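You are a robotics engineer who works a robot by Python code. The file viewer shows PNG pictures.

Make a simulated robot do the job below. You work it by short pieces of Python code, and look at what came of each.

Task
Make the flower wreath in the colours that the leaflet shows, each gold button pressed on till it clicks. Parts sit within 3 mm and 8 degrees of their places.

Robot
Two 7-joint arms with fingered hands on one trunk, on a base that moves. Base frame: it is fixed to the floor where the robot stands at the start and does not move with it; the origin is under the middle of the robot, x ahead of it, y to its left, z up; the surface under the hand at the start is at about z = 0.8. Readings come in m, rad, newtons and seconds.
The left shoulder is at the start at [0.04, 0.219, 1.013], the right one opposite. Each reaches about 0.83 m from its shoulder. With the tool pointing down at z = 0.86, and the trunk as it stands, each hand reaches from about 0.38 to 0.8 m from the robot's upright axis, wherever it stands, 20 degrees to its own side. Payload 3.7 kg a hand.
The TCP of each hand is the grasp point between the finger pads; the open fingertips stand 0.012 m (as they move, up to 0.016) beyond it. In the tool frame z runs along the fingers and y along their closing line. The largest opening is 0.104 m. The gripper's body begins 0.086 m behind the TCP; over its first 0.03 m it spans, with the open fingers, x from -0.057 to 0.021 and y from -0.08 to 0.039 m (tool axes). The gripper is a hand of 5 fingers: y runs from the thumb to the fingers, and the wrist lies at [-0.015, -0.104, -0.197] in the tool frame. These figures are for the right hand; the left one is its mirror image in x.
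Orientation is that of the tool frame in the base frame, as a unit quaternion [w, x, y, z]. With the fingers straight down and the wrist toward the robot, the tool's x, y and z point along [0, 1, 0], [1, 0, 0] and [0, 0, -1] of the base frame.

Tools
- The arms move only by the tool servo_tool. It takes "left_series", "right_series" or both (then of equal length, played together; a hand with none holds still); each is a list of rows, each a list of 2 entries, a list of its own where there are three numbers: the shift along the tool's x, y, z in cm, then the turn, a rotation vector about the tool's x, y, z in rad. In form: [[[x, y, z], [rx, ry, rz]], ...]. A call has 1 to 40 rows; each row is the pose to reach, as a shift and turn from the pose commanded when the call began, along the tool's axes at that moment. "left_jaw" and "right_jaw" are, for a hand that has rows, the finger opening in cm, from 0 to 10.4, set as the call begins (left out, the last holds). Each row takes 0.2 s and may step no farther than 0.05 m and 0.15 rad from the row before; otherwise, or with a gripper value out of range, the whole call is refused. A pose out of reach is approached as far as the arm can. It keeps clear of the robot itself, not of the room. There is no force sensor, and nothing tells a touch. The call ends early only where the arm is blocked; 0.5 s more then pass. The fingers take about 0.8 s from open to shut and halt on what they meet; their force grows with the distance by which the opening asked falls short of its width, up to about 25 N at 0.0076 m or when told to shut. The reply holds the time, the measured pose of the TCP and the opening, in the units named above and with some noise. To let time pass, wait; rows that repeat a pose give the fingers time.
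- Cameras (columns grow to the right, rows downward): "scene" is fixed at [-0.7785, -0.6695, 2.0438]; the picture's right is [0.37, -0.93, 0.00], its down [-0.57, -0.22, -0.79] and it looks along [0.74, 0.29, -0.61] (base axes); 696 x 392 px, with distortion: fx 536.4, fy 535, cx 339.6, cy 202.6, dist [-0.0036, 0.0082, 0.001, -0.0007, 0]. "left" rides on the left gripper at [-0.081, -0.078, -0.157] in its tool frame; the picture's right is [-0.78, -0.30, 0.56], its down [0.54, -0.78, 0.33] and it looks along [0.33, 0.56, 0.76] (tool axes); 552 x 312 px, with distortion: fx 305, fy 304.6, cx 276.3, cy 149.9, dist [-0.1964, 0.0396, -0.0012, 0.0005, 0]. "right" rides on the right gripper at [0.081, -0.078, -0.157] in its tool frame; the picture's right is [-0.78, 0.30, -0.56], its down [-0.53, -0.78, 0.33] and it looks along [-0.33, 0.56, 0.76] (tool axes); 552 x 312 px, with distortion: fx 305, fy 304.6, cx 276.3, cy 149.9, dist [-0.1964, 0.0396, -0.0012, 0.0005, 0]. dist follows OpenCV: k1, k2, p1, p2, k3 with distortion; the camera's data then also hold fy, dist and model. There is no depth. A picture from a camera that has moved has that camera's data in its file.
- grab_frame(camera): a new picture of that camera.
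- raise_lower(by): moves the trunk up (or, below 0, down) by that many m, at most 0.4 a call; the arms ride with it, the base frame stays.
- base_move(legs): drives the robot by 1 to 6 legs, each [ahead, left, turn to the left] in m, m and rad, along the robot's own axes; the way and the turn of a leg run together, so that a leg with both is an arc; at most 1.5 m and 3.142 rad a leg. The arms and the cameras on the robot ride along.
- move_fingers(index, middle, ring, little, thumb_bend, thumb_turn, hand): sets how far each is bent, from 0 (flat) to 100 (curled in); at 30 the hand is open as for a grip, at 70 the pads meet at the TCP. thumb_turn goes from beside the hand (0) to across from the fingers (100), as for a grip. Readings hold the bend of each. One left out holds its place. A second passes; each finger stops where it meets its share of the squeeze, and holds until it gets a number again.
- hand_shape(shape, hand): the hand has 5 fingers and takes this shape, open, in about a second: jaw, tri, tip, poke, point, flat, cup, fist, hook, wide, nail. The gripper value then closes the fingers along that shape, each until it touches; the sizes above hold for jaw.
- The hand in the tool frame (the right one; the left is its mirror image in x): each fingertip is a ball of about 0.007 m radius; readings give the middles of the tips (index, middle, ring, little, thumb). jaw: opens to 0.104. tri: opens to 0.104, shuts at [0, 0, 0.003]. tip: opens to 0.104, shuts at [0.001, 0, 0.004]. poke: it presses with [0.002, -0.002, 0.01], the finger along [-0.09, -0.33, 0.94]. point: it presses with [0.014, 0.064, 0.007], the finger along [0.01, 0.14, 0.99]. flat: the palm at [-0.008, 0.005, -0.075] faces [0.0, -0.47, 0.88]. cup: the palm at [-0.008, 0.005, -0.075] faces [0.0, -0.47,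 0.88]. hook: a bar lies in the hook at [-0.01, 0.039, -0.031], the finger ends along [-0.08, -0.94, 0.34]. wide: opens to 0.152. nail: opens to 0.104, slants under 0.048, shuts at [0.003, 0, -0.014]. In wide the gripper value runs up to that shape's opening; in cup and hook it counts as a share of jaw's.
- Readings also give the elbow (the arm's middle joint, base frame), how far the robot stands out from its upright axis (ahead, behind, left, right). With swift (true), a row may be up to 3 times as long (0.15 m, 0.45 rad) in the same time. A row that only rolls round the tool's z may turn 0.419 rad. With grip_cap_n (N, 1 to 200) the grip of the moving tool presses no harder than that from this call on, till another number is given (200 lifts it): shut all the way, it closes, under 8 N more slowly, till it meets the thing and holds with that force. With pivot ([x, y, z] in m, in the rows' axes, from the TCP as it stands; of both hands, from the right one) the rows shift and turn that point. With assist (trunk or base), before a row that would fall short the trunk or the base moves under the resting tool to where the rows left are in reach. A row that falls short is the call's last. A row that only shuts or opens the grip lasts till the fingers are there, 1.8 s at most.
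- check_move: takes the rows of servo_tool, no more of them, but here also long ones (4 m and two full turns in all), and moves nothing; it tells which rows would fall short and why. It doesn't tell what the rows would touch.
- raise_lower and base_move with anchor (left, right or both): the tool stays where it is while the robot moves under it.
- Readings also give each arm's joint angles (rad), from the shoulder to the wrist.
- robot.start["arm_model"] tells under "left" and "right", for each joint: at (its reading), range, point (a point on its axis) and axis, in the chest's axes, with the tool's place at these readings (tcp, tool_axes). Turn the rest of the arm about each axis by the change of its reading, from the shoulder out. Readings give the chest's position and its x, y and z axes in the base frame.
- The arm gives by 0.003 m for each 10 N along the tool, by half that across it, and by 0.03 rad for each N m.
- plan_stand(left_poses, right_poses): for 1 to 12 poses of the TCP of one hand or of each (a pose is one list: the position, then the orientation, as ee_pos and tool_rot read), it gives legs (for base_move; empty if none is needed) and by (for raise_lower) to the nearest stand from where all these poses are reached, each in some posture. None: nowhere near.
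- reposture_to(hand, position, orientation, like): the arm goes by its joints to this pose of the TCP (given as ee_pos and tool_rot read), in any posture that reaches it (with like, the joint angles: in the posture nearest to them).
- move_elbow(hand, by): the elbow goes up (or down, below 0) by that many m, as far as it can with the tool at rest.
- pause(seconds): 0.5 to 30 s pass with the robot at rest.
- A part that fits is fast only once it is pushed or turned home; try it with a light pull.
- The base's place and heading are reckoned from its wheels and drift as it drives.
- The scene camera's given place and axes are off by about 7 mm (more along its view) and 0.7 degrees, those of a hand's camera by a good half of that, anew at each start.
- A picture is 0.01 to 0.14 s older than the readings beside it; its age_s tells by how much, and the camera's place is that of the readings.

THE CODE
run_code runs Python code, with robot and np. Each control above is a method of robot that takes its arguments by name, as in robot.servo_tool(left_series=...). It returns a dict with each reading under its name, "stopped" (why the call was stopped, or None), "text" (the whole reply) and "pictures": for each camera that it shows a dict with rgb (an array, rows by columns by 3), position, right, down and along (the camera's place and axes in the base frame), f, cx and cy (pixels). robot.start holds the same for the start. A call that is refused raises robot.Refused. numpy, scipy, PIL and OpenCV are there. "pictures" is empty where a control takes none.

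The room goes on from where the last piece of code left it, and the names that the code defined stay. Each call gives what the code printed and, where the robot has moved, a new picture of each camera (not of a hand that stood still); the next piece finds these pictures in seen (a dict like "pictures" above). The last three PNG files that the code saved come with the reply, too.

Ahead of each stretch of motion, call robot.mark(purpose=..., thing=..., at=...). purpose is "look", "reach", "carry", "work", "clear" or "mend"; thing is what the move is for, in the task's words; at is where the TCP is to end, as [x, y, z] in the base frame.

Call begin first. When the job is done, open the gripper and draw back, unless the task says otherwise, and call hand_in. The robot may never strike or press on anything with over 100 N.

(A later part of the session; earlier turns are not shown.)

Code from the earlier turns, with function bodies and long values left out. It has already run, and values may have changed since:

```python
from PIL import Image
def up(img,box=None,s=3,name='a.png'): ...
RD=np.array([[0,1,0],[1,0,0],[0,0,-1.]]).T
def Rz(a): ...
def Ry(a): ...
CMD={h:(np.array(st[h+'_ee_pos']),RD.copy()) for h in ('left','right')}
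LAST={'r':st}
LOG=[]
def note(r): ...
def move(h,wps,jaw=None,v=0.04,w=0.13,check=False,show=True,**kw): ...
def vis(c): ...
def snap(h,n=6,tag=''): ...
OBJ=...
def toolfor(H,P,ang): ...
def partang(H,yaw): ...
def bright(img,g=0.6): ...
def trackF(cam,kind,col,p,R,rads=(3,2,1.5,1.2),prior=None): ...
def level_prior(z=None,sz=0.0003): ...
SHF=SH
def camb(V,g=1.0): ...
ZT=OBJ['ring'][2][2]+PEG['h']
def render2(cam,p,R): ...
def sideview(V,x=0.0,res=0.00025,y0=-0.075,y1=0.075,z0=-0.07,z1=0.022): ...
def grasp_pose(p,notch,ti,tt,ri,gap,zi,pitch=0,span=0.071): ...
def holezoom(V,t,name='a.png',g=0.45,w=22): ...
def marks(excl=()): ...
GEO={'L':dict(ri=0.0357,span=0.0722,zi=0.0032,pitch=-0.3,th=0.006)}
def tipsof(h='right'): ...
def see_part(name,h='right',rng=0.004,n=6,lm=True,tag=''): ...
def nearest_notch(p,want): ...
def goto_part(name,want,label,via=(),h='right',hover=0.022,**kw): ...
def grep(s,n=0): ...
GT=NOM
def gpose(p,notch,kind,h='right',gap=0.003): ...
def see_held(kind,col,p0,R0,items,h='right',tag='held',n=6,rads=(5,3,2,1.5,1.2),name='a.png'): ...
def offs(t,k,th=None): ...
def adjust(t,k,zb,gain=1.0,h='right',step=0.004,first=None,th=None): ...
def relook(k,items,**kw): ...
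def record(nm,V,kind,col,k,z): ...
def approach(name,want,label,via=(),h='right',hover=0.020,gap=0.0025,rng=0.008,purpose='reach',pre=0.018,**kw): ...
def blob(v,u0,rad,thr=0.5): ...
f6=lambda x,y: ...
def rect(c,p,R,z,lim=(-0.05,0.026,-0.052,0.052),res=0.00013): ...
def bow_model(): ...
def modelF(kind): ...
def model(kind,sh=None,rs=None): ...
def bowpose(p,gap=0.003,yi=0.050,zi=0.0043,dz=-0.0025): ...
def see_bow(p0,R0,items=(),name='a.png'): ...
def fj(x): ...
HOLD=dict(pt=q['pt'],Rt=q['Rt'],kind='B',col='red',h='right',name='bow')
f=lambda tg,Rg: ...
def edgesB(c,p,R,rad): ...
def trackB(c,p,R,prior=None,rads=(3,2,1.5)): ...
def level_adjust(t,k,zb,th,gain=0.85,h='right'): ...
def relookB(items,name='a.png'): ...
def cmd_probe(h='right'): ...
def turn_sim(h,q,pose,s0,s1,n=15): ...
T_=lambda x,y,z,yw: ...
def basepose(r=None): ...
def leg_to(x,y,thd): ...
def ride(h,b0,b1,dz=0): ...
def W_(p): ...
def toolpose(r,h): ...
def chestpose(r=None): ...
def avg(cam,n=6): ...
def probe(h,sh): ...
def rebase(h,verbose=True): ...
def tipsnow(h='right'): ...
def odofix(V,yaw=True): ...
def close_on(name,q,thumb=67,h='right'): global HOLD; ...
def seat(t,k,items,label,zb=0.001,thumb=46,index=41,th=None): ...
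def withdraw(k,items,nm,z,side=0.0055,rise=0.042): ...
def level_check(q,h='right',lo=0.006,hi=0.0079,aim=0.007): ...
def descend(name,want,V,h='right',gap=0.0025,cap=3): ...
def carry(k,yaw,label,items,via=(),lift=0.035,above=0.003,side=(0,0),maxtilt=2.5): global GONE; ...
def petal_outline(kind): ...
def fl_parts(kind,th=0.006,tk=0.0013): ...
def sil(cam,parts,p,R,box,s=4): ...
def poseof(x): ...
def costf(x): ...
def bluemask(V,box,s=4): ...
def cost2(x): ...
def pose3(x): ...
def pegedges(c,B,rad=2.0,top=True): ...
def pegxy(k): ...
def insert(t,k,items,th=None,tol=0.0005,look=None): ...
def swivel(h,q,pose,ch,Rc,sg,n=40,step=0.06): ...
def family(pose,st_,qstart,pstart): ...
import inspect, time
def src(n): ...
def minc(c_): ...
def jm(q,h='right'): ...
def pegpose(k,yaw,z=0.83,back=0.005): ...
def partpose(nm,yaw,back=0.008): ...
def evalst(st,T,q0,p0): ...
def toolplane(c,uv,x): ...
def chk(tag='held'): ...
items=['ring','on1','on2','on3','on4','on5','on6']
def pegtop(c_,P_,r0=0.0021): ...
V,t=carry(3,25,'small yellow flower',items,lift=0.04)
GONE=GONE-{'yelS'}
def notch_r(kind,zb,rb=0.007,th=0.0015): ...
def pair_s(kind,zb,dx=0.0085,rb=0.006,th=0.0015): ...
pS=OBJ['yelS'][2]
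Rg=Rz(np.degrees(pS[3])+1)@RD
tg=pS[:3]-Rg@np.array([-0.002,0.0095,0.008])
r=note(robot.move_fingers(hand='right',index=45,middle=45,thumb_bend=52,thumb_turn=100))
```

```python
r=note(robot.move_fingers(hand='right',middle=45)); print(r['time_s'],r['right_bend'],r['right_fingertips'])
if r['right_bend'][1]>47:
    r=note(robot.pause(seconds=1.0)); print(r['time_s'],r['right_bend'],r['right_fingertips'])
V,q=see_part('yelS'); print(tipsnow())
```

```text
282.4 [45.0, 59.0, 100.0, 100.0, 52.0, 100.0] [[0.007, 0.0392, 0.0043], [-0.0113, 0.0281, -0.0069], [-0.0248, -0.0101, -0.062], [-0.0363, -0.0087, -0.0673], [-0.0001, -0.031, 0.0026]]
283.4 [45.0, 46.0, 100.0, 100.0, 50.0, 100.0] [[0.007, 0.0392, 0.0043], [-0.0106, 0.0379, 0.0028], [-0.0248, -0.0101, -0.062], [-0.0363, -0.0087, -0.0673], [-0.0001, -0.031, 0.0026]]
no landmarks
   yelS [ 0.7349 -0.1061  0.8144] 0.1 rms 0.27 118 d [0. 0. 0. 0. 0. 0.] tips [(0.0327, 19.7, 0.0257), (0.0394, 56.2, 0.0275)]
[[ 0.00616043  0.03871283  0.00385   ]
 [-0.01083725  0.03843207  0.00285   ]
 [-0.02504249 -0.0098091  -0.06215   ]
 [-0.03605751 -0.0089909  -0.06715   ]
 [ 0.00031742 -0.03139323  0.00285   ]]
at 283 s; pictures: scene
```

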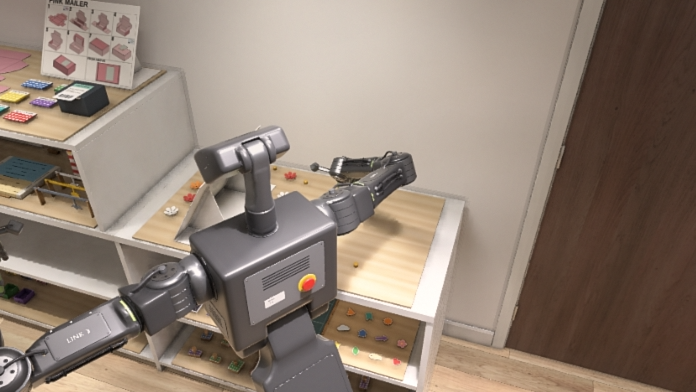

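```python
G3=dict(s=0.0295,win=(0.0063,0.0081,0.0072),span=0.0622,M=np.array([-0.002,0.0388]))
def nearest_petal(p,want): return (np.degrees(p[3])-want+30)%60-30+want
def gpose3(p,want,gap=0.002):
    R=Rz(nearest_petal(p,want)+1)@RD; return p[:3]-R@np.array([G3['M'][0]+0.0003,G3['M'][1]-G3['s']-gap,G3['win'][2]]),R
def rep3(q,h='right'):
    pt,Rt=q['tool']; tp=tipsnow(h)[[0,1,4]]; T=(tp@Rt.T+pt-q['p'])@q['R']; M_=(T[0]+T[1])/2; a=np.degrees(np.arctan2(M_[1],M_[0])); T=T@Rz(60*round(a/60))
    sp=np.linalg.norm((tp[0]+tp[1])/2-tp[2]); print('  3 tips in flower mm',(T*1000).round(1).tolist(),'span',round(sp,4),LAST['r'][h+'_bend']); return T,sp
def descend3(name,want,V,h='right',gap=0.002,cap=3):
    kind,col,p=OBJ[name][:3]; tp=tipsnow(h); M_=(tp[0]+tp[1])/2
    if M_[1]-tp[4,1]<G3['span']+gap+0.003 or abs(tp[0,1]-tp[1,1])>0.003 or tp[2,2]>-0.03: print('FINGERS NOT READY',tp); return V,None
    G3['M']=0.5*G3['M']+0.5*M_[:2]; c=camb(V); off=c['tool'][0]-V['T'][0]
    qf=trackF(c,kind,col,p[:3],Rz(np.degrees(p[3])),rads=(2,1.5,1.2),prior=level_prior()); print('  free fit',((qf['p']-p[:3])*1000).round(1))
    tg,Rg=gpose3(np.r_[p[:3]+0.6*(qf['p']-p[:3]),p[3]],want,gap)
    r=move(h,[(tg-off+[0,0,0.004],Rg,0.011),(tg-off,Rg)],grip_cap_n=cap,show=False)
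    V,q=see_held(kind,col,p[:3],Rz(np.degrees(p[3])),marks([name]),h=h,tag=name)
    for it in range(2):
        if q is None: return V,q
        T,sp=rep3(q); dz=level_check(q,h,*G3['win']); lat=(T[0,1]+T[1,1])/2
        if not dz and abs(lat)<0.0025: return V,q
        p_,R_=CMD[h]; r=move(h,[(p_+[0,0,np.sign(dz)*max(abs(dz),0.0013)]-R_[:,0]*lat*(abs(lat)>0.0012),R_)],show=False)
        V,q=see_held(kind,col,q['p'],q['R'],marks([name]),h=h,tag=name)
    rep3(q)
    if level_check(q,h,*G3['win']): print('HEIGHT OFF'); q['bad']=True
    return V,q
V,q=descend3('yelS',0,V); print(CMD['right'][0],toolpose(LAST['r'],'right')[0])
```

```text
free fit [-0.6  0.5  1.2]
no landmarks
  at [ 0.7349 -0.1059  0.816 ] axis [-0.005  0.01   1.   ] ang -0.1 rms 0.23 107 in tool [-0.003   0.007   0.0065] 
  tips [[0.0061, 0.0397, 0.0039], [0.0003, -0.0304, 0.0029]] r,z [[0.034, 0.0026], [0.0375, 0.004]]
  3 tips in flower mm [[32.6, 9.8, 2.6], [32.7, -7.2, 2.4], [-37.4, 2.4, 4.0]] span 0.07 [45.0, 45.0, 100.0, 100.0, 50.0, 100.0]
  hub depth in the tool 0.0065
[ 0.72726213 -0.10402774  0.82234479] [ 0.72865238 -0.10357672  0.8229    ]
at 284 s; pictures: scene, right, a.png
```

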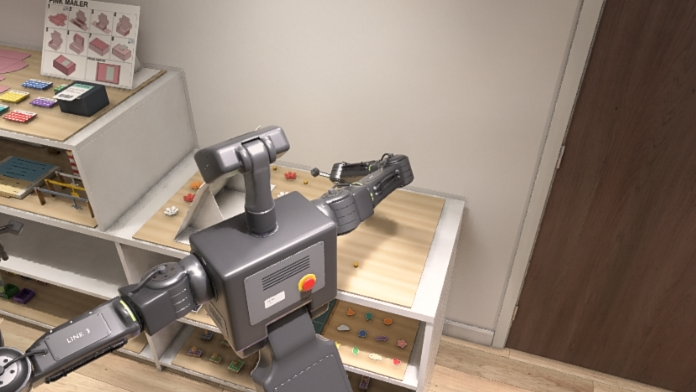

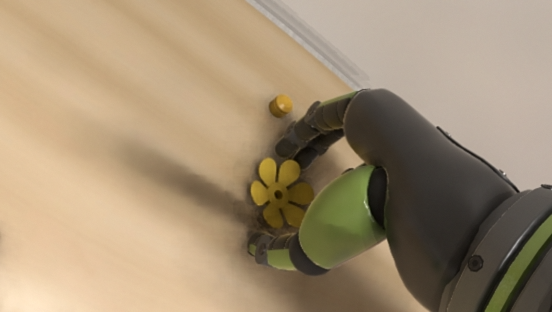

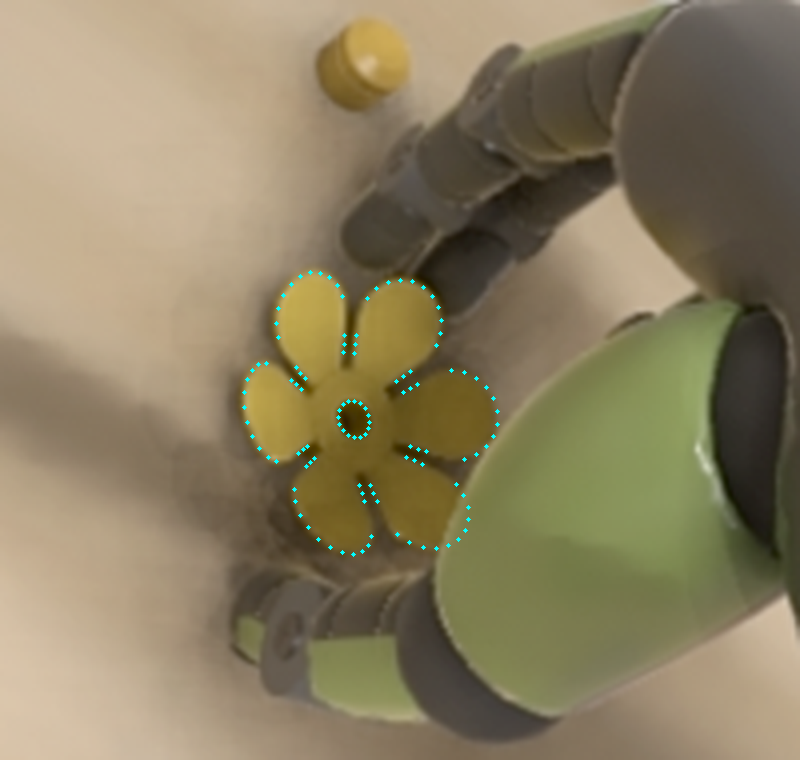

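```python
def close3(name,q,thumb=70,h='right'):
    global HOLD
    kind,col=OBJ[name][:2]
    for it in range(2):
        r=note(robot.move_fingers(hand=h,thumb_bend=thumb+it)); time.sleep(0.4)
        pt,Rt=q['tool']; V,q=see_held(kind,col,q['p']+Rt[:,1]*0.003*(it==0),q['R'],marks([name]),h=h,tag='grip '+name)
        if q is None: print('lost'); return V,None
        T,sp=rep3(q)
        if q['R'][2,2]<0.99: print('TILTED'); LAST['q']=q; return V,None
        if sp<G3['span']+0.0003:
            HOLD=dict(pt=q['pt'],Rt=q['Rt'],kind=kind,col=col,h=h,name=name,th=0.0055); return V,q
        if sp>G3['span']+0.004: break
    print('NOT CLOSED'); LAST['q']=q; return V,None
V,q=close3('yelS',q); print(LAST['r']['right_fingertips'])
```

```text
no landmarks
  at [ 0.7373 -0.1052  0.818 ] axis [0.312 0.049 0.949] ang -1.0 rms 0.29 79 in tool [-0.0021  0.0093  0.0047] 
  tips [[0.0061, 0.0397, 0.0039], [0.0009, -0.0044, 0.0009]] r,z [[0.0297, 0.0107], [0.0145, -0.0005]]
  3 tips in flower mm [[28.3, 8.8, 10.7], [28.7, -8.2, 9.8], [-14.3, 2.4, -0.5]] span 0.0442 [45.0, 45.0, 100.0, 100.0, 60.0, 100.0]
TILTED
[[0.007, 0.0392, 0.0043], [-0.0106, 0.0392, 0.0036], [-0.0248, -0.0101, -0.062], [-0.0363, -0.0087, -0.0673], [-0.0019, -0.0226, 0.0031]]
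at 287 s; pictures: scene, right, a.png
```

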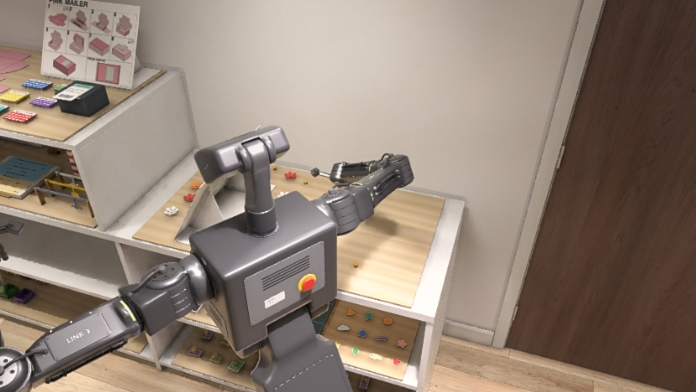

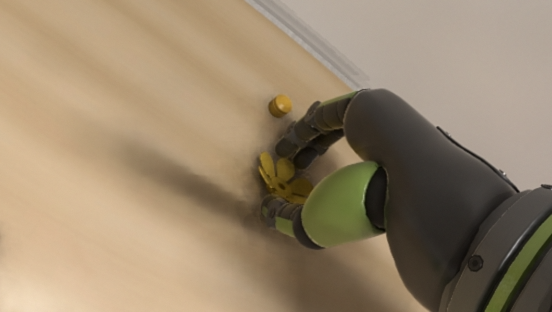

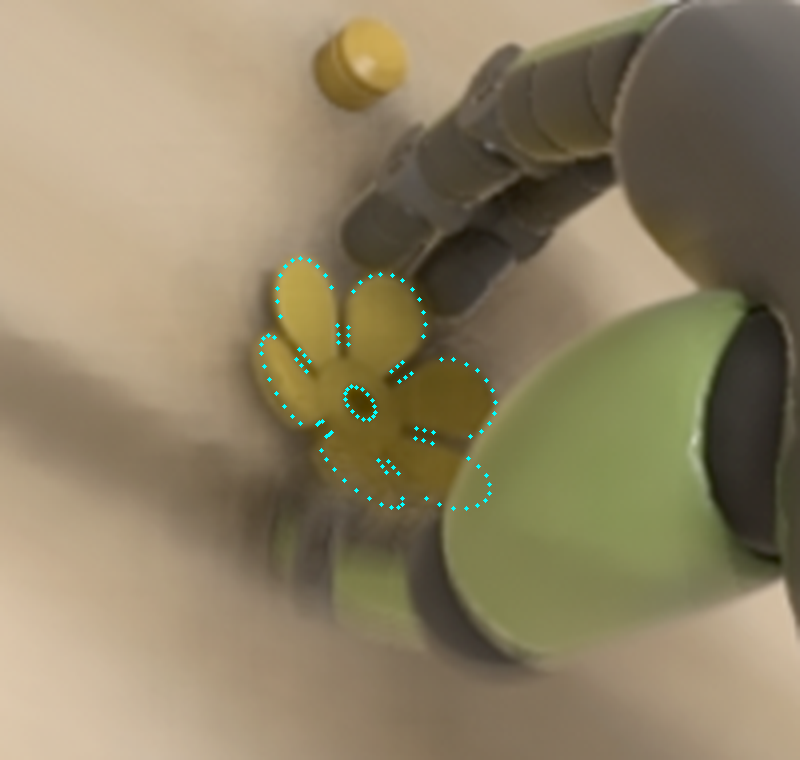

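```python
V=snap('right',12,'tipped'); up(bright(V['rgb'],0.6),(230,120,350,250),9,'a.png'); print(tipsnow())
c_=camb(V); q0=LAST['q']
for tilt in (15,30,45):
    R0=Ry(tilt)@Rz(-1); qf=trackF(c_,'S','yellow',q0['p']+[0,0,(tilt-18)*0.0002],R0,rads=(5,3,2,1.5,1.2))
    if qf: print(qf['p'].round(4),qf['R'][:,2].round(3),qf['rms'].round(2),qf['ok'].sum())
```

```text
[[ 0.00611567  0.03973379  0.00385   ]
 [-0.01088185  0.03944326  0.00385   ]
 [-0.02504226 -0.00980593 -0.06215   ]
 [-0.03605774 -0.00899407 -0.06715   ]
 [ 0.0008685  -0.00436233  0.00085   ]]
[ 0.7371 -0.1037  0.8232] [0.472 0.    0.881] 0.56 67
[ 0.7397 -0.1044  0.8202] [0.521 0.037 0.853] 0.44 80
[ 0.7437 -0.1066  0.8148] [0.539 0.063 0.84 ] 0.5 58
at 287 s; pictures: scene, a.png
```

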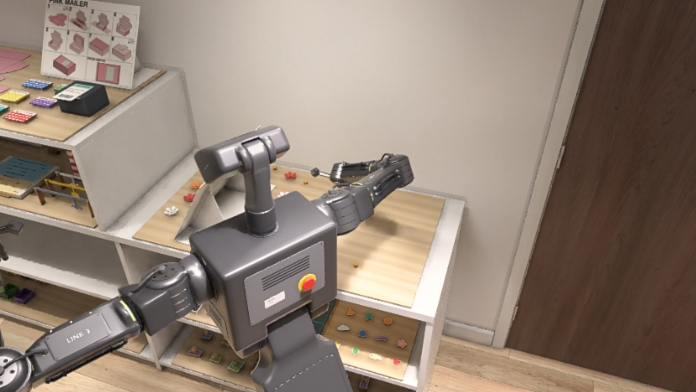

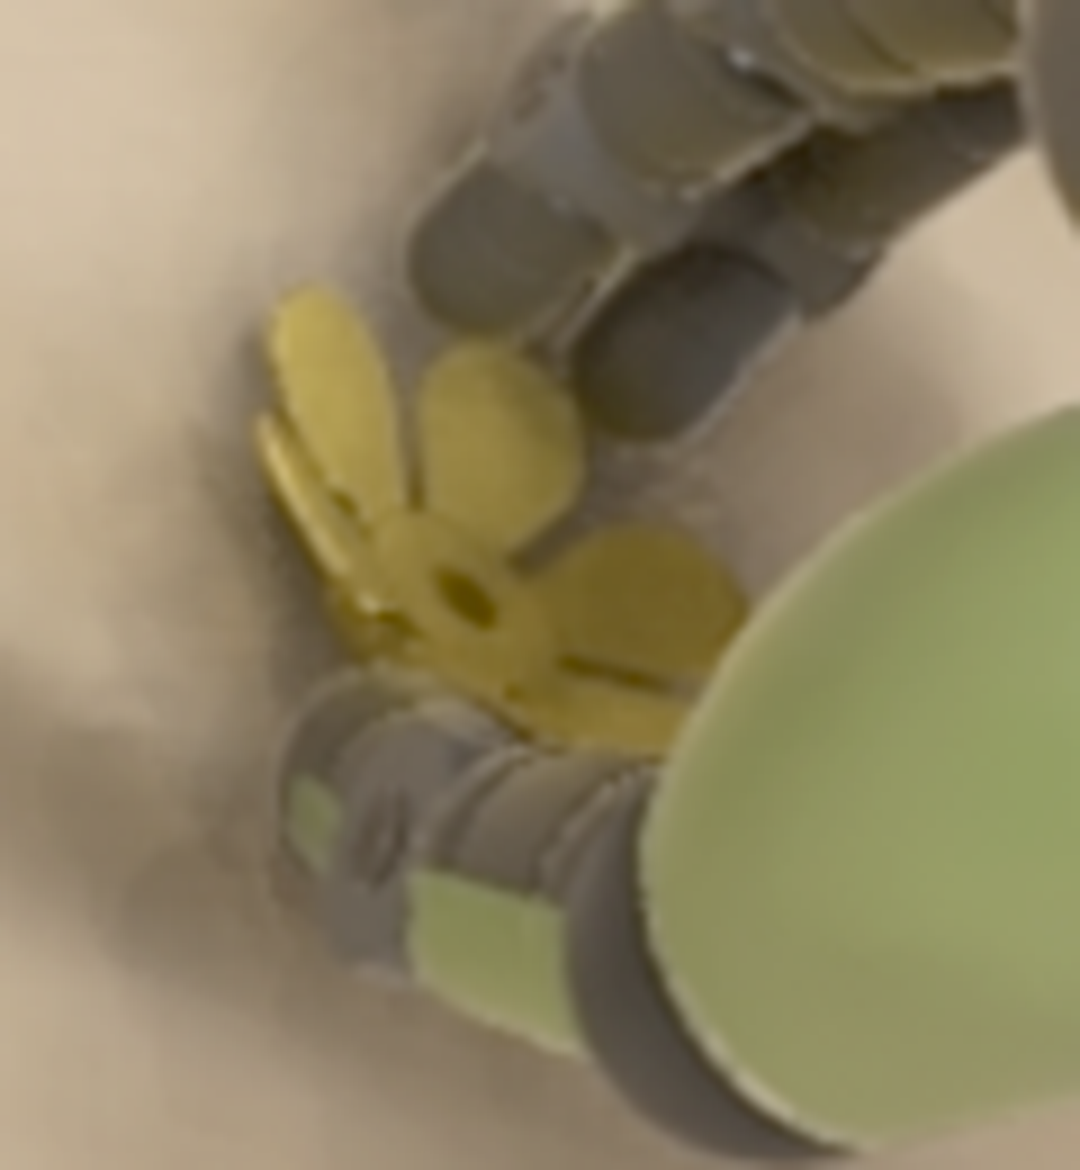

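```python
r=note(robot.move_fingers(hand='right',thumb_bend=47)); print(r['time_s'],r['right_bend'],r['right_fingertips'][4])
ims=[]
for i in range(6):
    c_=robot.grab_frame(camera='right'); ims.append(np.array(Image.fromarray(bright(c_['pictures']['right']['rgb'],0.7)).crop((230,120,340,270)).resize((330,450),Image.LANCZOS))); print(c_.get('time_s'),c_['pictures']['right'].get('age_s'),tipsnow()[4].round(4)); time.sleep(0.15)
Image.fromarray(np.vstack([np.hstack(ims[:3]),np.hstack(ims[3:])])).save('b.png')
```

```text
288.4 [45.0, 45.0, 100.0, 100.0, 63.0, 100.0] [0.0029, -0.0189, 0.0033]
None 0.028 [ 0.0031 -0.0173  0.0029]
None 0.028 [ 0.0031 -0.0173  0.0029]
None 0.028 [ 0.0031 -0.0173  0.0029]
None 0.028 [ 0.0031 -0.0173  0.0029]
None 0.028 [ 0.0031 -0.0173  0.0029]
None 0.028 [ 0.0031 -0.0173  0.0029]
at 288 s; pictures: scene, right, b.png
```

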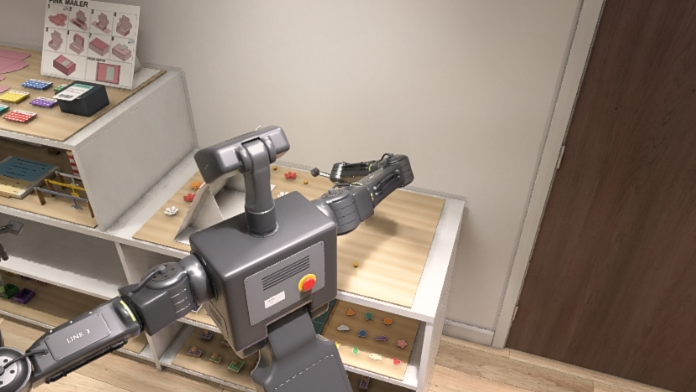

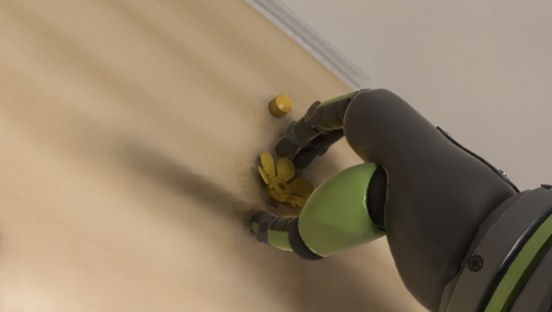

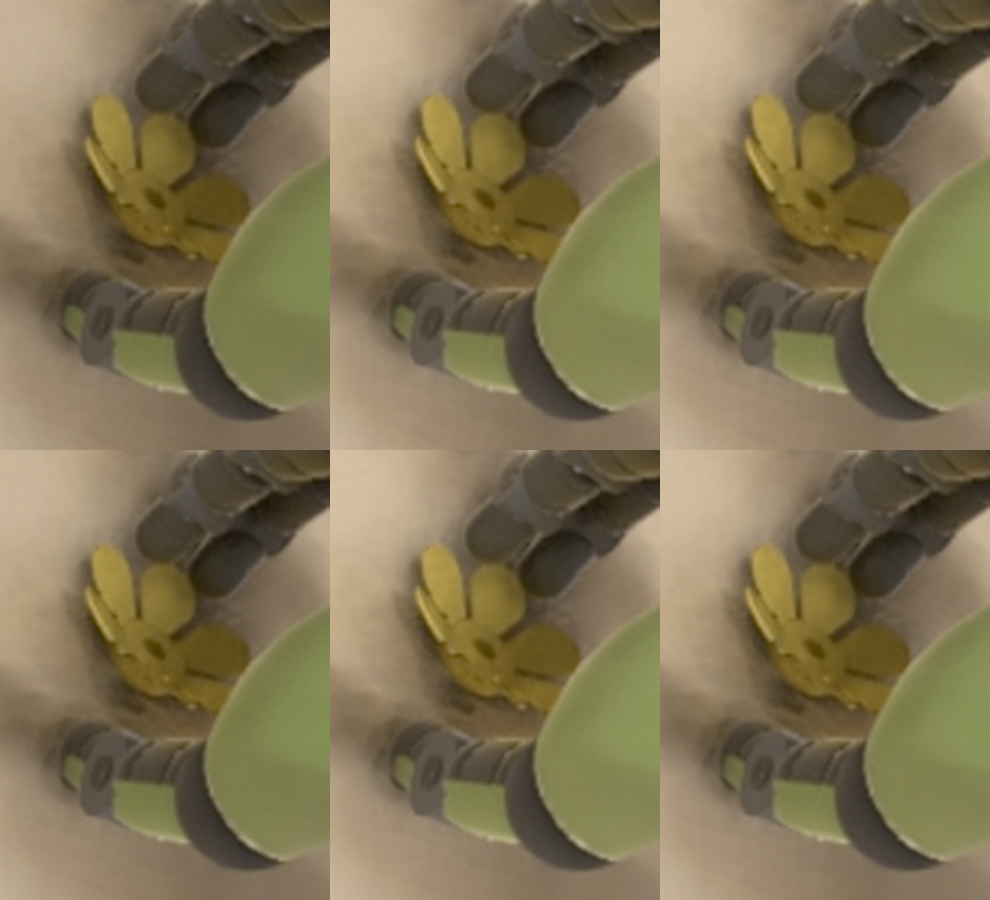

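```python
p_,R_=CMD['right']; y_=R_[:,1]
r=move('right',[(p_,R_),(p_+y_*0.0005,R_),(p_+y_*0.002+[0,0,0.003],R_),(p_+y_*0.002+[0,0,0.012],R_,0.009),(p_+y_*0.004+[0,0,0.03],Rz(10)@R_,0.02)],grip_cap_n=200,show=False)
print(r['time_s'],r['right_bend'])
r=note(robot.move_fingers(hand='right',index=53,middle=100,thumb_bend=47,thumb_turn=100)); print(r['time_s'],r['right_bend'],r['right_fingertips'])
V,q=see_part('yelS',rng=0.008)
qf=trackF(camb(V),'S','yellow',q['p'],q['R'],rads=(2,1.5,1.2)); print(qf['p'],qf['R'][:,2],qf['rms'],qf['ok'].sum())
```

```text
290.0 [45.0, 45.0, 100.0, 100.0, 47.0, 100.0]
291.2 [53.0, 76.0, 100.0, 100.0, 48.0, 100.0] [[0.0065, 0.0289, 0.0035], [-0.01, -0.0005, -0.0112], [-0.0248, -0.0101, -0.062], [-0.0363, -0.0087, -0.0673], [0.0002, -0.0378, 0.0026]]
no landmarks
   yelS [ 0.7365 -0.1049  0.8144] -3.4 rms 0.25 118 d [0. 0. 0. 0. 0. 0.] tips [(0.0253, 33.9, 0.0353), (0.0429, 11.5, 0.0363)]
[ 0.73625741 -0.1046491   0.81497004] [-0.01357891 -0.00895332  0.99986772] 0.21715673175702963 118
at 291 s; pictures: scene, right
```

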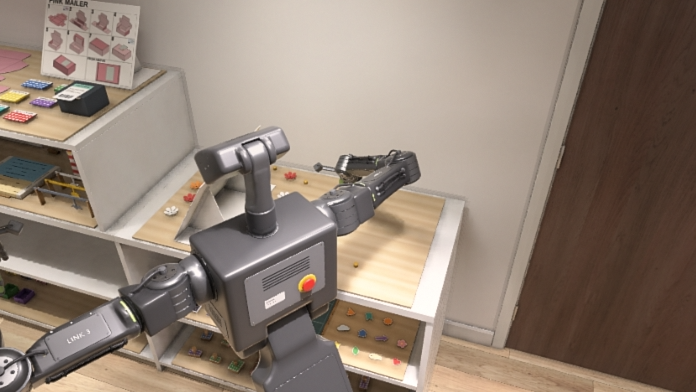

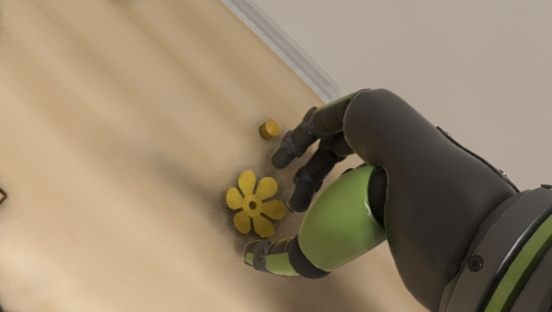

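```python
GT['S']=(np.array([0.0062,0.029,0.0035]),np.array([-0.001,-0.025,0.003])); GEO['S'].update(win=(0.0056,0.0073,0.0064),ri=0.0262,span=0.0542)
pS=OBJ['yelS'][2]; tg,Rg=gpose(pS,nearest_notch(pS,27),'S',gap=0.0018)
r=move('right',[(tg+[0,0,0.018],Rg,0.006)],show=False); print(r['time_s'],r['right_bend'],r['right_fingertips'])
V,q=see_part('yelS')
V,q=descend('yelS',27,V,gap=0.0018); print(CMD['right'][0],toolpose(LAST['r'],'right')[0],LAST['r']['right_bend'])
```

```text
292.3 [53.0, 91.0, 100.0, 100.0, 47.0, 100.0] [[0.0065, 0.0289, 0.0035], [-0.0101, -0.0189, -0.041], [-0.0248, -0.0101, -0.062], [-0.0363, -0.0087, -0.0673], [0.0002, -0.0378, 0.0026]]
no landmarks
   yelS [ 0.7368 -0.1054  0.8144] -3.4 rms 0.23 118 d [0. 0. 0. 0. 0. 0.] tips [(0.0291, 31.4, 0.0223), (0.038, 24.8, 0.0232)]
  tips [[0.0059, 0.029, 0.0039], [-0.0104, -0.0189, -0.0411], [-0.0007, -0.0377, 0.0029]]
  free fit [-0.6  0.3  1.1]
no landmarks
  at [ 0.7365 -0.1054  0.8143] axis [-0.01  -0.003  1.   ] ang -3.1 rms 0.23 109 in tool [0.0017 0.0002 0.0069] 
  tips [[0.0064, 0.0292, 0.0039], [-0.0002, -0.0376, 0.0029]] r,z [[0.0294, 0.0028], [0.0378, 0.0045]]
  hub depth in the tool 0.0069
[ 0.73597646 -0.10800972  0.82158267] [ 0.73605686 -0.10696696  0.8208    ] [53.0, 93.0, 100.0, 100.0, 47.0, 100.0]
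at 293 s; pictures: scene, right, a.png
```

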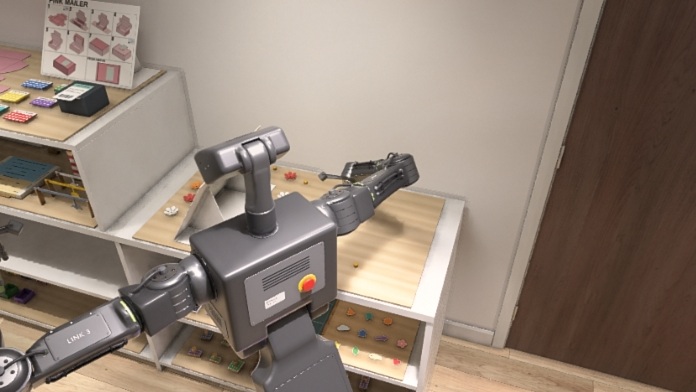

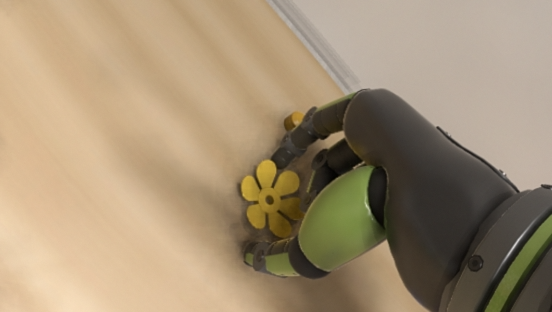

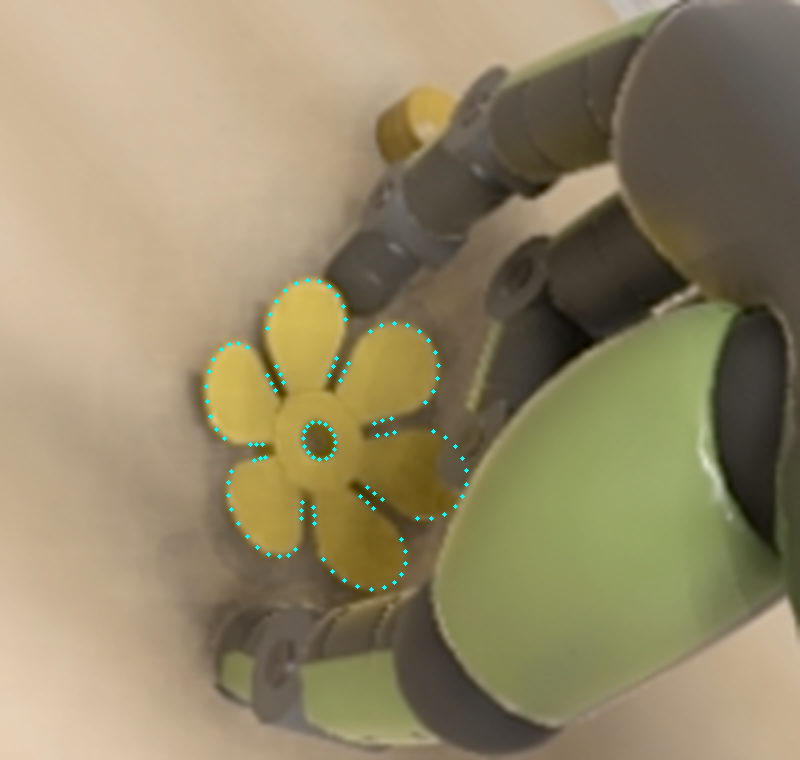

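```python
def watch(q,name,kind='S',col=None,h='right',n=4):
    col=col or OBJ[name][1]; V,q2=see_held(kind,col,q['p'],q['R'],marks([name]),h=h,tag='grip '+name,n=n,rads=(6,4,3,2,1.5,1.2))
    tp=tipsnow(h)[[0,4]]; print('   t',LAST['r']['time_s'],'span',round(np.linalg.norm(tp[0]-tp[1]),4),LAST['r'][h+'_bend'],LAST['r'][h+'_fingertips'][0],LAST['r'][h+'_fingertips'][4]); return V,q2
r=note(robot.move_fingers(hand='right',thumb_bend=68)); q['p']=q['p']+q['tool'][1][:,1]*0.002
V,q=watch(q,'yelS')
```

```text
no landmarks
  at [ 0.7405 -0.1038  0.8151] axis [-0.004  0.018  1.   ] ang -3.2 rms 0.29 100 in tool [0.0021 0.0045 0.0064] 
  tips [[0.0061, 0.0302, 0.0039], [-0.0023, -0.0224, 0.0039]] r,z [[0.0259, 0.0027], [0.0273, 0.0024]]
   t 294.7 span 0.0532 [52.0, 93.0, 100.0, 100.0, 60.0, 100.0] [0.0057, 0.0306, 0.0049] [-0.0023, -0.0227, 0.0033]
at 295 s; pictures: scene, right, a.png
```

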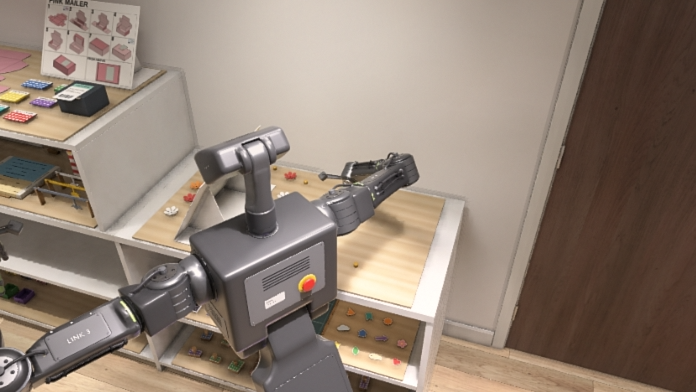

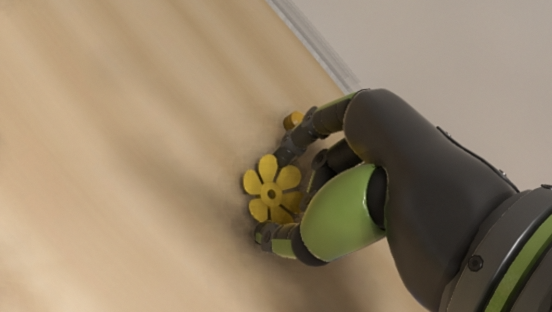

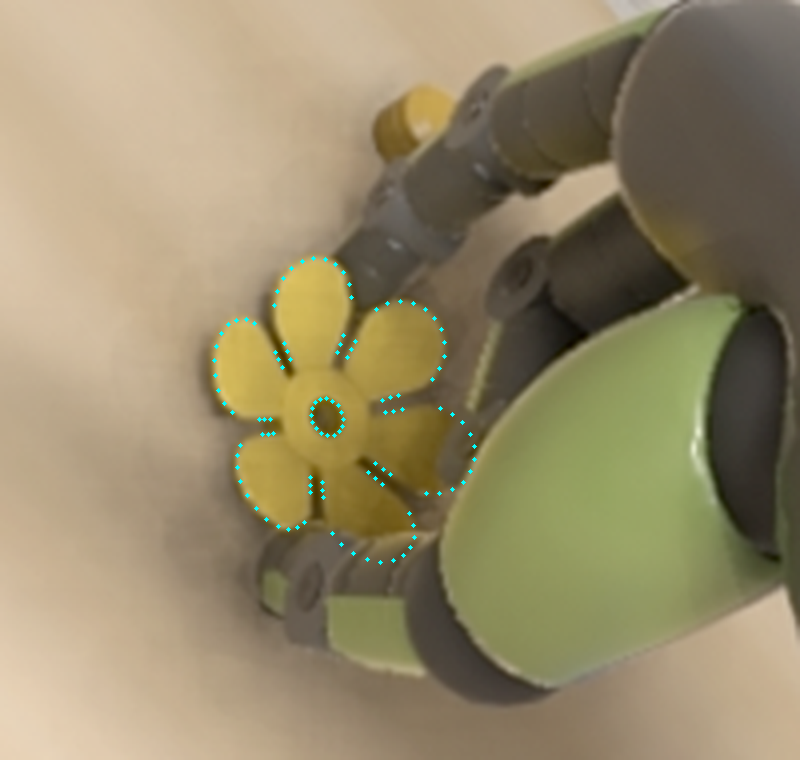

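```python
HOLD=dict(pt=q['pt'],Rt=q['Rt'],kind='S',col='yellow',h='right',name='yelS',th=0.0055); H=HOLD
tgP,RgP=toolfor(H,np.r_[pegxy(3)[:2],ZT+0.0055+0.003],partang(H,25))
robot.mark(purpose='carry',thing='small yellow flower',at=tgP.tolist())
p_,R_=CMD['right']
r=move('right',[(p_+[0,0,0.001],R_),(p_+[0,0,0.003],R_),(p_+[-0.001,0,0.006],R_)],show=False)
V,q=chk(); print(r['time_s'],r['right_fingertips'])
```

```text
no landmarks
  at [ 0.7393 -0.1045  0.8245] axis [0.102 0.074 0.992] ang -2.6 rms 0.36 96 in tool [0.0022 0.0049 0.0029] 
  tips [[0.0061, 0.0302, 0.0039], [-0.0017, -0.018, 0.0039]] r,z [[0.0255, 0.0023], [0.0229, -0.0038]]
  tilt change 6.9 [ 0.1  0.4 -3.5] [52.0, 93.0, 100.0, 100.0, 65.0, 100.0]
295.8 [[0.0057, 0.0306, 0.0049], [-0.0093, -0.0176, -0.0433], [-0.0248, -0.0101, -0.062], [-0.0363, -0.0087, -0.0673], [-0.0021, -0.0173, 0.0036]]
at 296 s; pictures: scene, right, a.png
```

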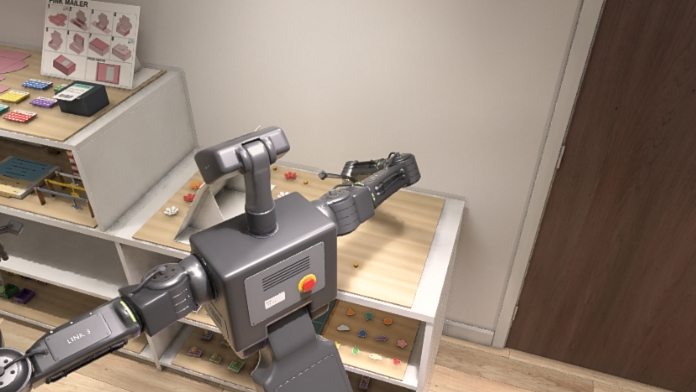

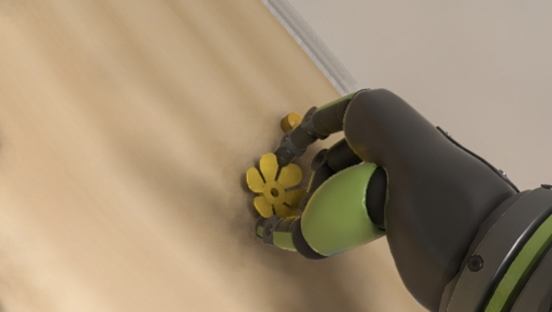

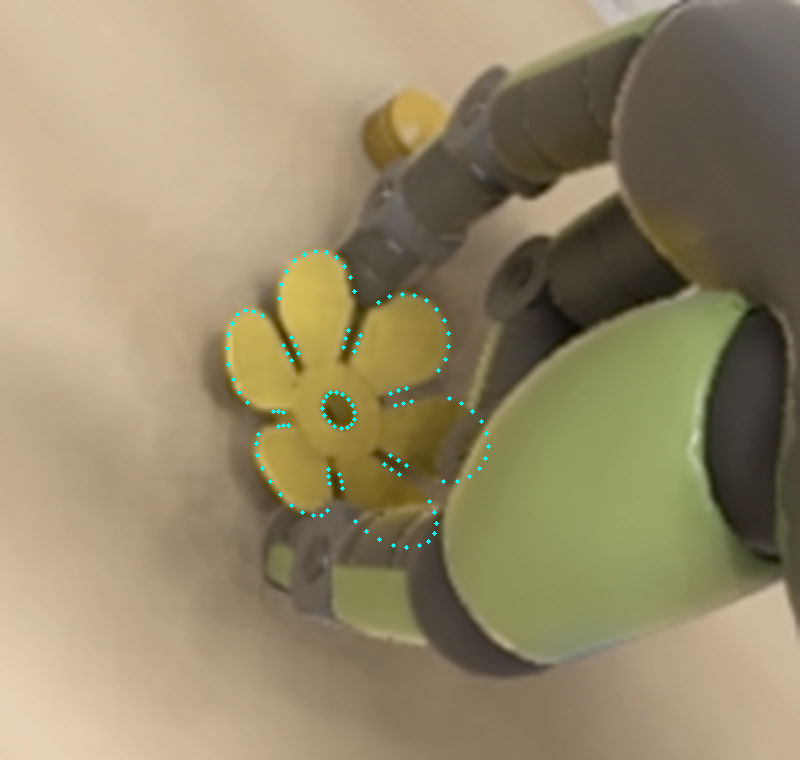

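```python
q1=q
H.update(pt=q['pt'],Rt=q['Rt']); V,q=chk(); print(tipsnow()[[0,4]]); up(bright(V['rgb'],0.65),(235,130,335,255),9,'b.png')
```

```text
no landmarks
  at [ 0.7394 -0.1046  0.8244] axis [0.101 0.077 0.992] ang -2.7 rms 0.36 98 in tool [0.0021 0.005  0.0031] 
  tips [[0.0061, 0.0302, 0.0039], [-0.0017, -0.018, 0.0039]] r,z [[0.0253, 0.0025], [0.023, -0.0037]]
  tilt change 0.2 [-0.1  0.1  0.2] [52.0, 93.0, 100.0, 100.0, 65.0, 100.0]
[[ 0.00606408  0.03017157  0.00385   ]
 [-0.0016882  -0.01797302  0.00385   ]]
at 296 s; pictures: scene, a.png, b.png
```

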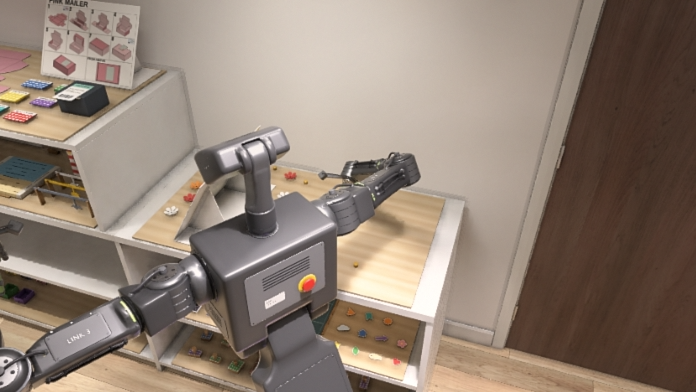

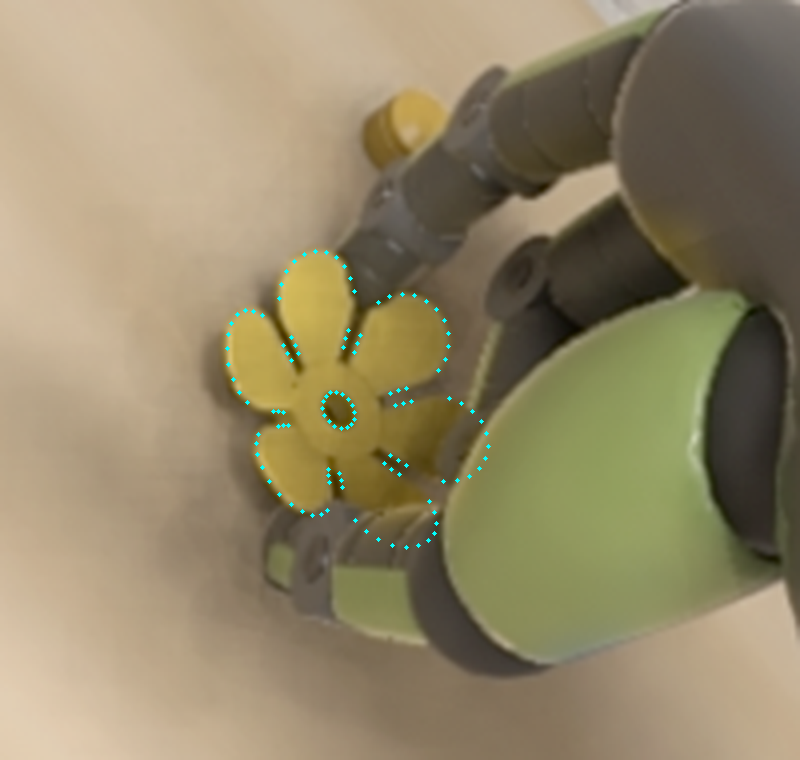

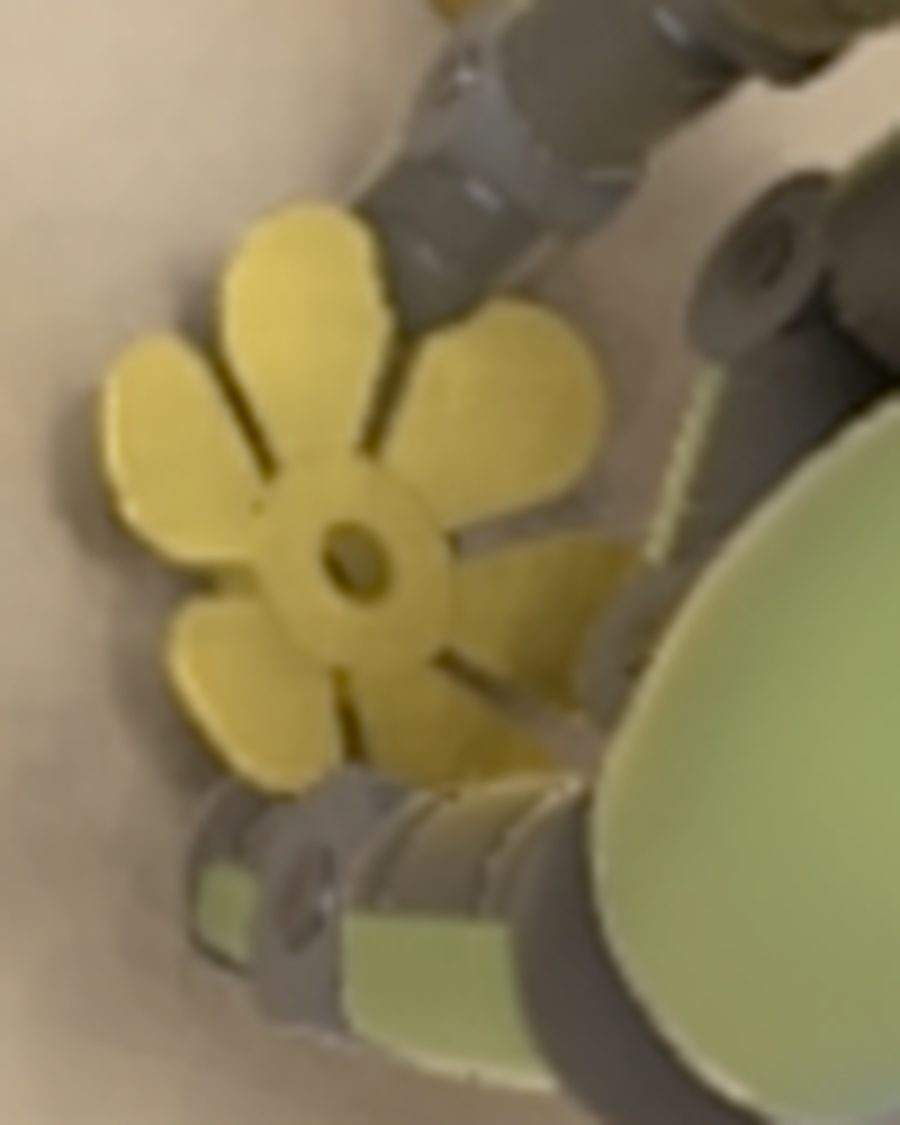

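```python
robot.mark(purpose='mend',thing='small yellow flower',at=(CMD['right'][0]+[0,0,-0.0042]).tolist())
p_,R_=CMD['right']
r=move('right',[(p_+[0,0,-0.0042],R_)],show=False); print(r['time_s'],r['right_bend'],r['right_fingertips'][4])
V,q=chk()
r=note(robot.move_fingers(hand='right',thumb_bend=50)); print(r['time_s'],r['right_bend'],r['right_fingertips'][4])
V,q=watch(dict(p=np.array([0.7395,-0.1045,0.815]),R=Rz(-3)),'yelS')
```

```text
296.3 [52.0, 93.0, 100.0, 100.0, 66.0, 100.0] [-0.0007, -0.0182, 0.0053]
no landmarks
  at [ 0.7407 -0.1032  0.82  ] axis [0.1   0.084 0.991] ang -4.4 rms 0.34 96 in tool [0.0021 0.006  0.0035] 
  tips [[0.0048, 0.0308, 0.0039], [-0.0007, -0.0176, 0.0049]] r,z [[0.0247, 0.0028], [0.0235, -0.0043]]
  tilt change 0.6 [-0.1  1.1  0.6] [52.0, 93.0, 100.0, 100.0, 66.0, 100.0]
297.5 [53.0, 93.0, 100.0, 100.0, 65.0, 99.0] [0.0024, -0.025, 0.0058]
no landmarks
  at [ 0.7368 -0.1037  0.8155] axis [0.016 0.055 0.998] ang -6.0 rms 0.24 97 in tool [0.0032 0.0022 0.0081] 
  tips [[0.0064, 0.0292, 0.0039], [0.0009, -0.0255, 0.0059]] r,z [[0.027, 0.0053], [0.0279, 0.0012]]
   t 297.5 span 0.0551 [53.0, 93.0, 100.0, 100.0, 65.0, 99.0] [0.0054, 0.0294, 0.0045] [0.0024, -0.025, 0.0058]
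at 298 s; pictures: scene, right, a.png
```

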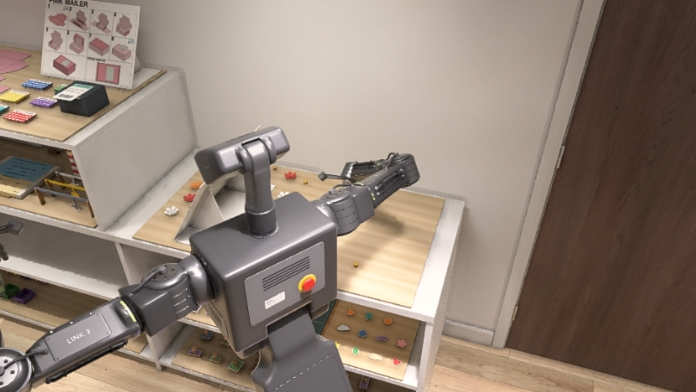

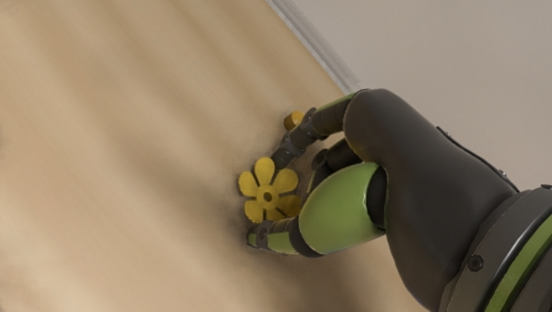

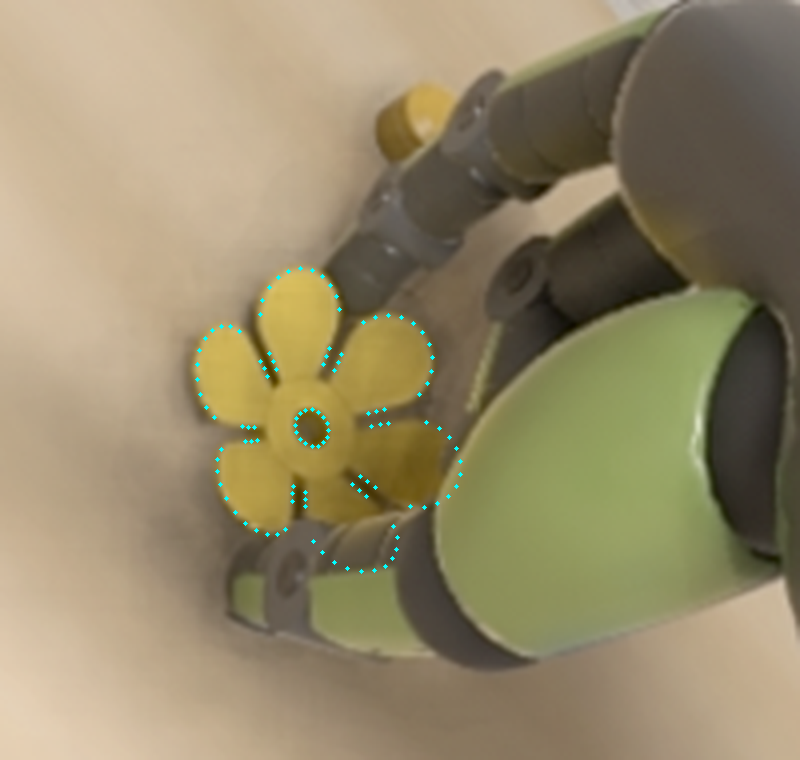

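```python
p_,R_=CMD['right']
r=move('right',[(p_,R_),(p_,R_)],grip_cap_n=10,show=False); print(r['time_s'],r['right_bend'],r['right_fingertips'][0],r['right_fingertips'][4])
V,q=watch(q,'yelS',n=10)
```

```text
298.6 [53.0, 95.0, 100.0, 100.0, 51.0, 100.0] [0.0054, 0.0294, 0.0045] [-0.0003, -0.0329, 0.0022]
no landmarks
  at [ 0.7365 -0.1033  0.8154] axis [-0.005 -0.005  1.   ] ang -6.2 rms 0.29 114 in tool [0.0036 0.0021 0.0082] 
  tips [[0.0064, 0.0292, 0.0039], [0.0004, -0.0331, 0.0029]] r,z [[0.0273, 0.0042], [0.0353, 0.0056]]
   t 298.6 span 0.0627 [53.0, 95.0, 100.0, 100.0, 51.0, 100.0] [0.0054, 0.0294, 0.0045] [-0.0003, -0.0329, 0.0022]
at 299 s; pictures: scene, right, a.png
```

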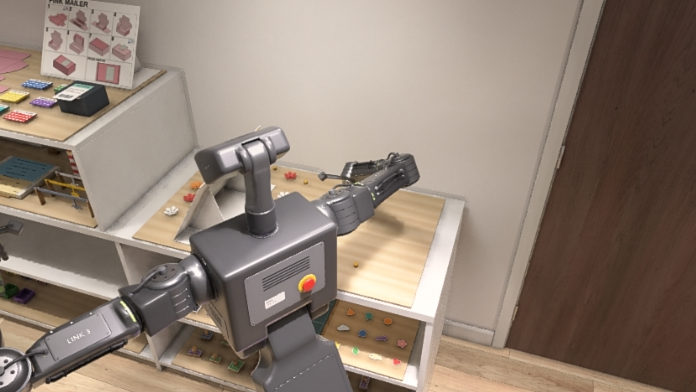

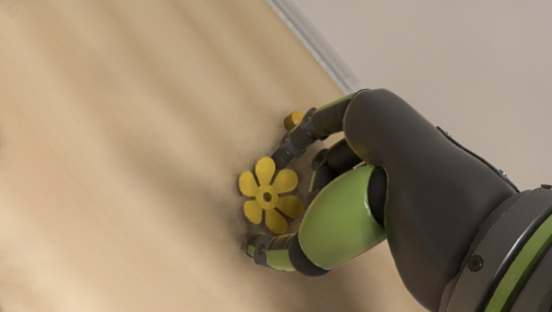

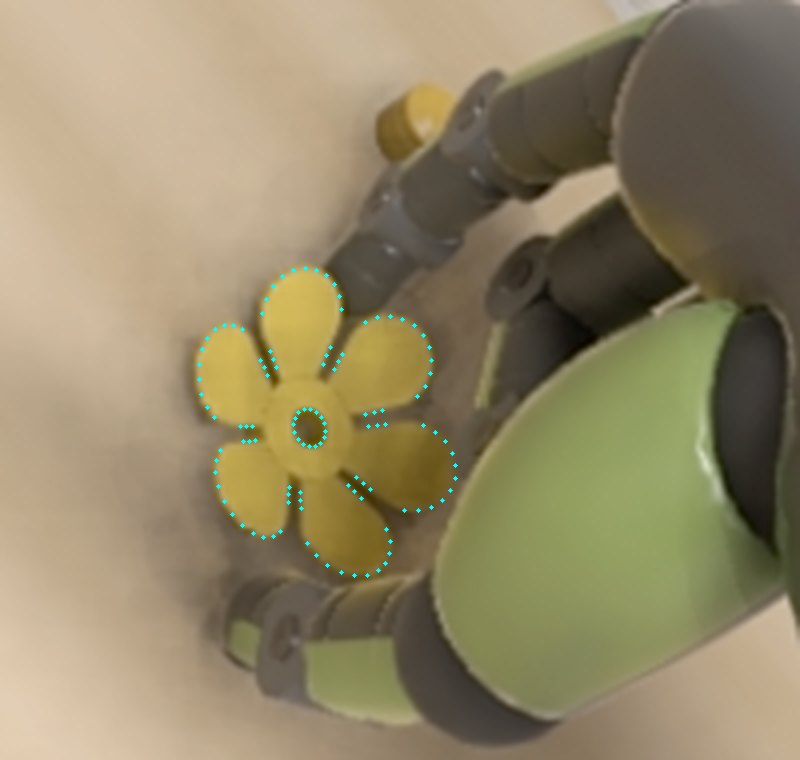

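```python
r=note(robot.move_fingers(hand='right',thumb_bend=57.5)); q['p']=q['p']+q['tool'][1][:,1]*0.001
V,q=watch(q,'yelS',n=8)
```

```text
no landmarks
  at [ 0.7396 -0.1036  0.8165] axis [-0.042  0.003  0.999] ang -5.0 rms 0.25 102 in tool [0.0024 0.0049 0.0071] 
  tips [[0.0048, 0.0308, 0.0039], [-0.001, -0.023, 0.0029]] r,z [[0.0261, 0.0023], [0.0279, 0.0052]]
   t 299.8 span 0.0541 [51.0, 97.0, 100.0, 100.0, 58.0, 100.0] [0.005, 0.0306, 0.0036] [-0.0004, -0.0237, 0.0025]
at 300 s; pictures: scene, right, a.png
```

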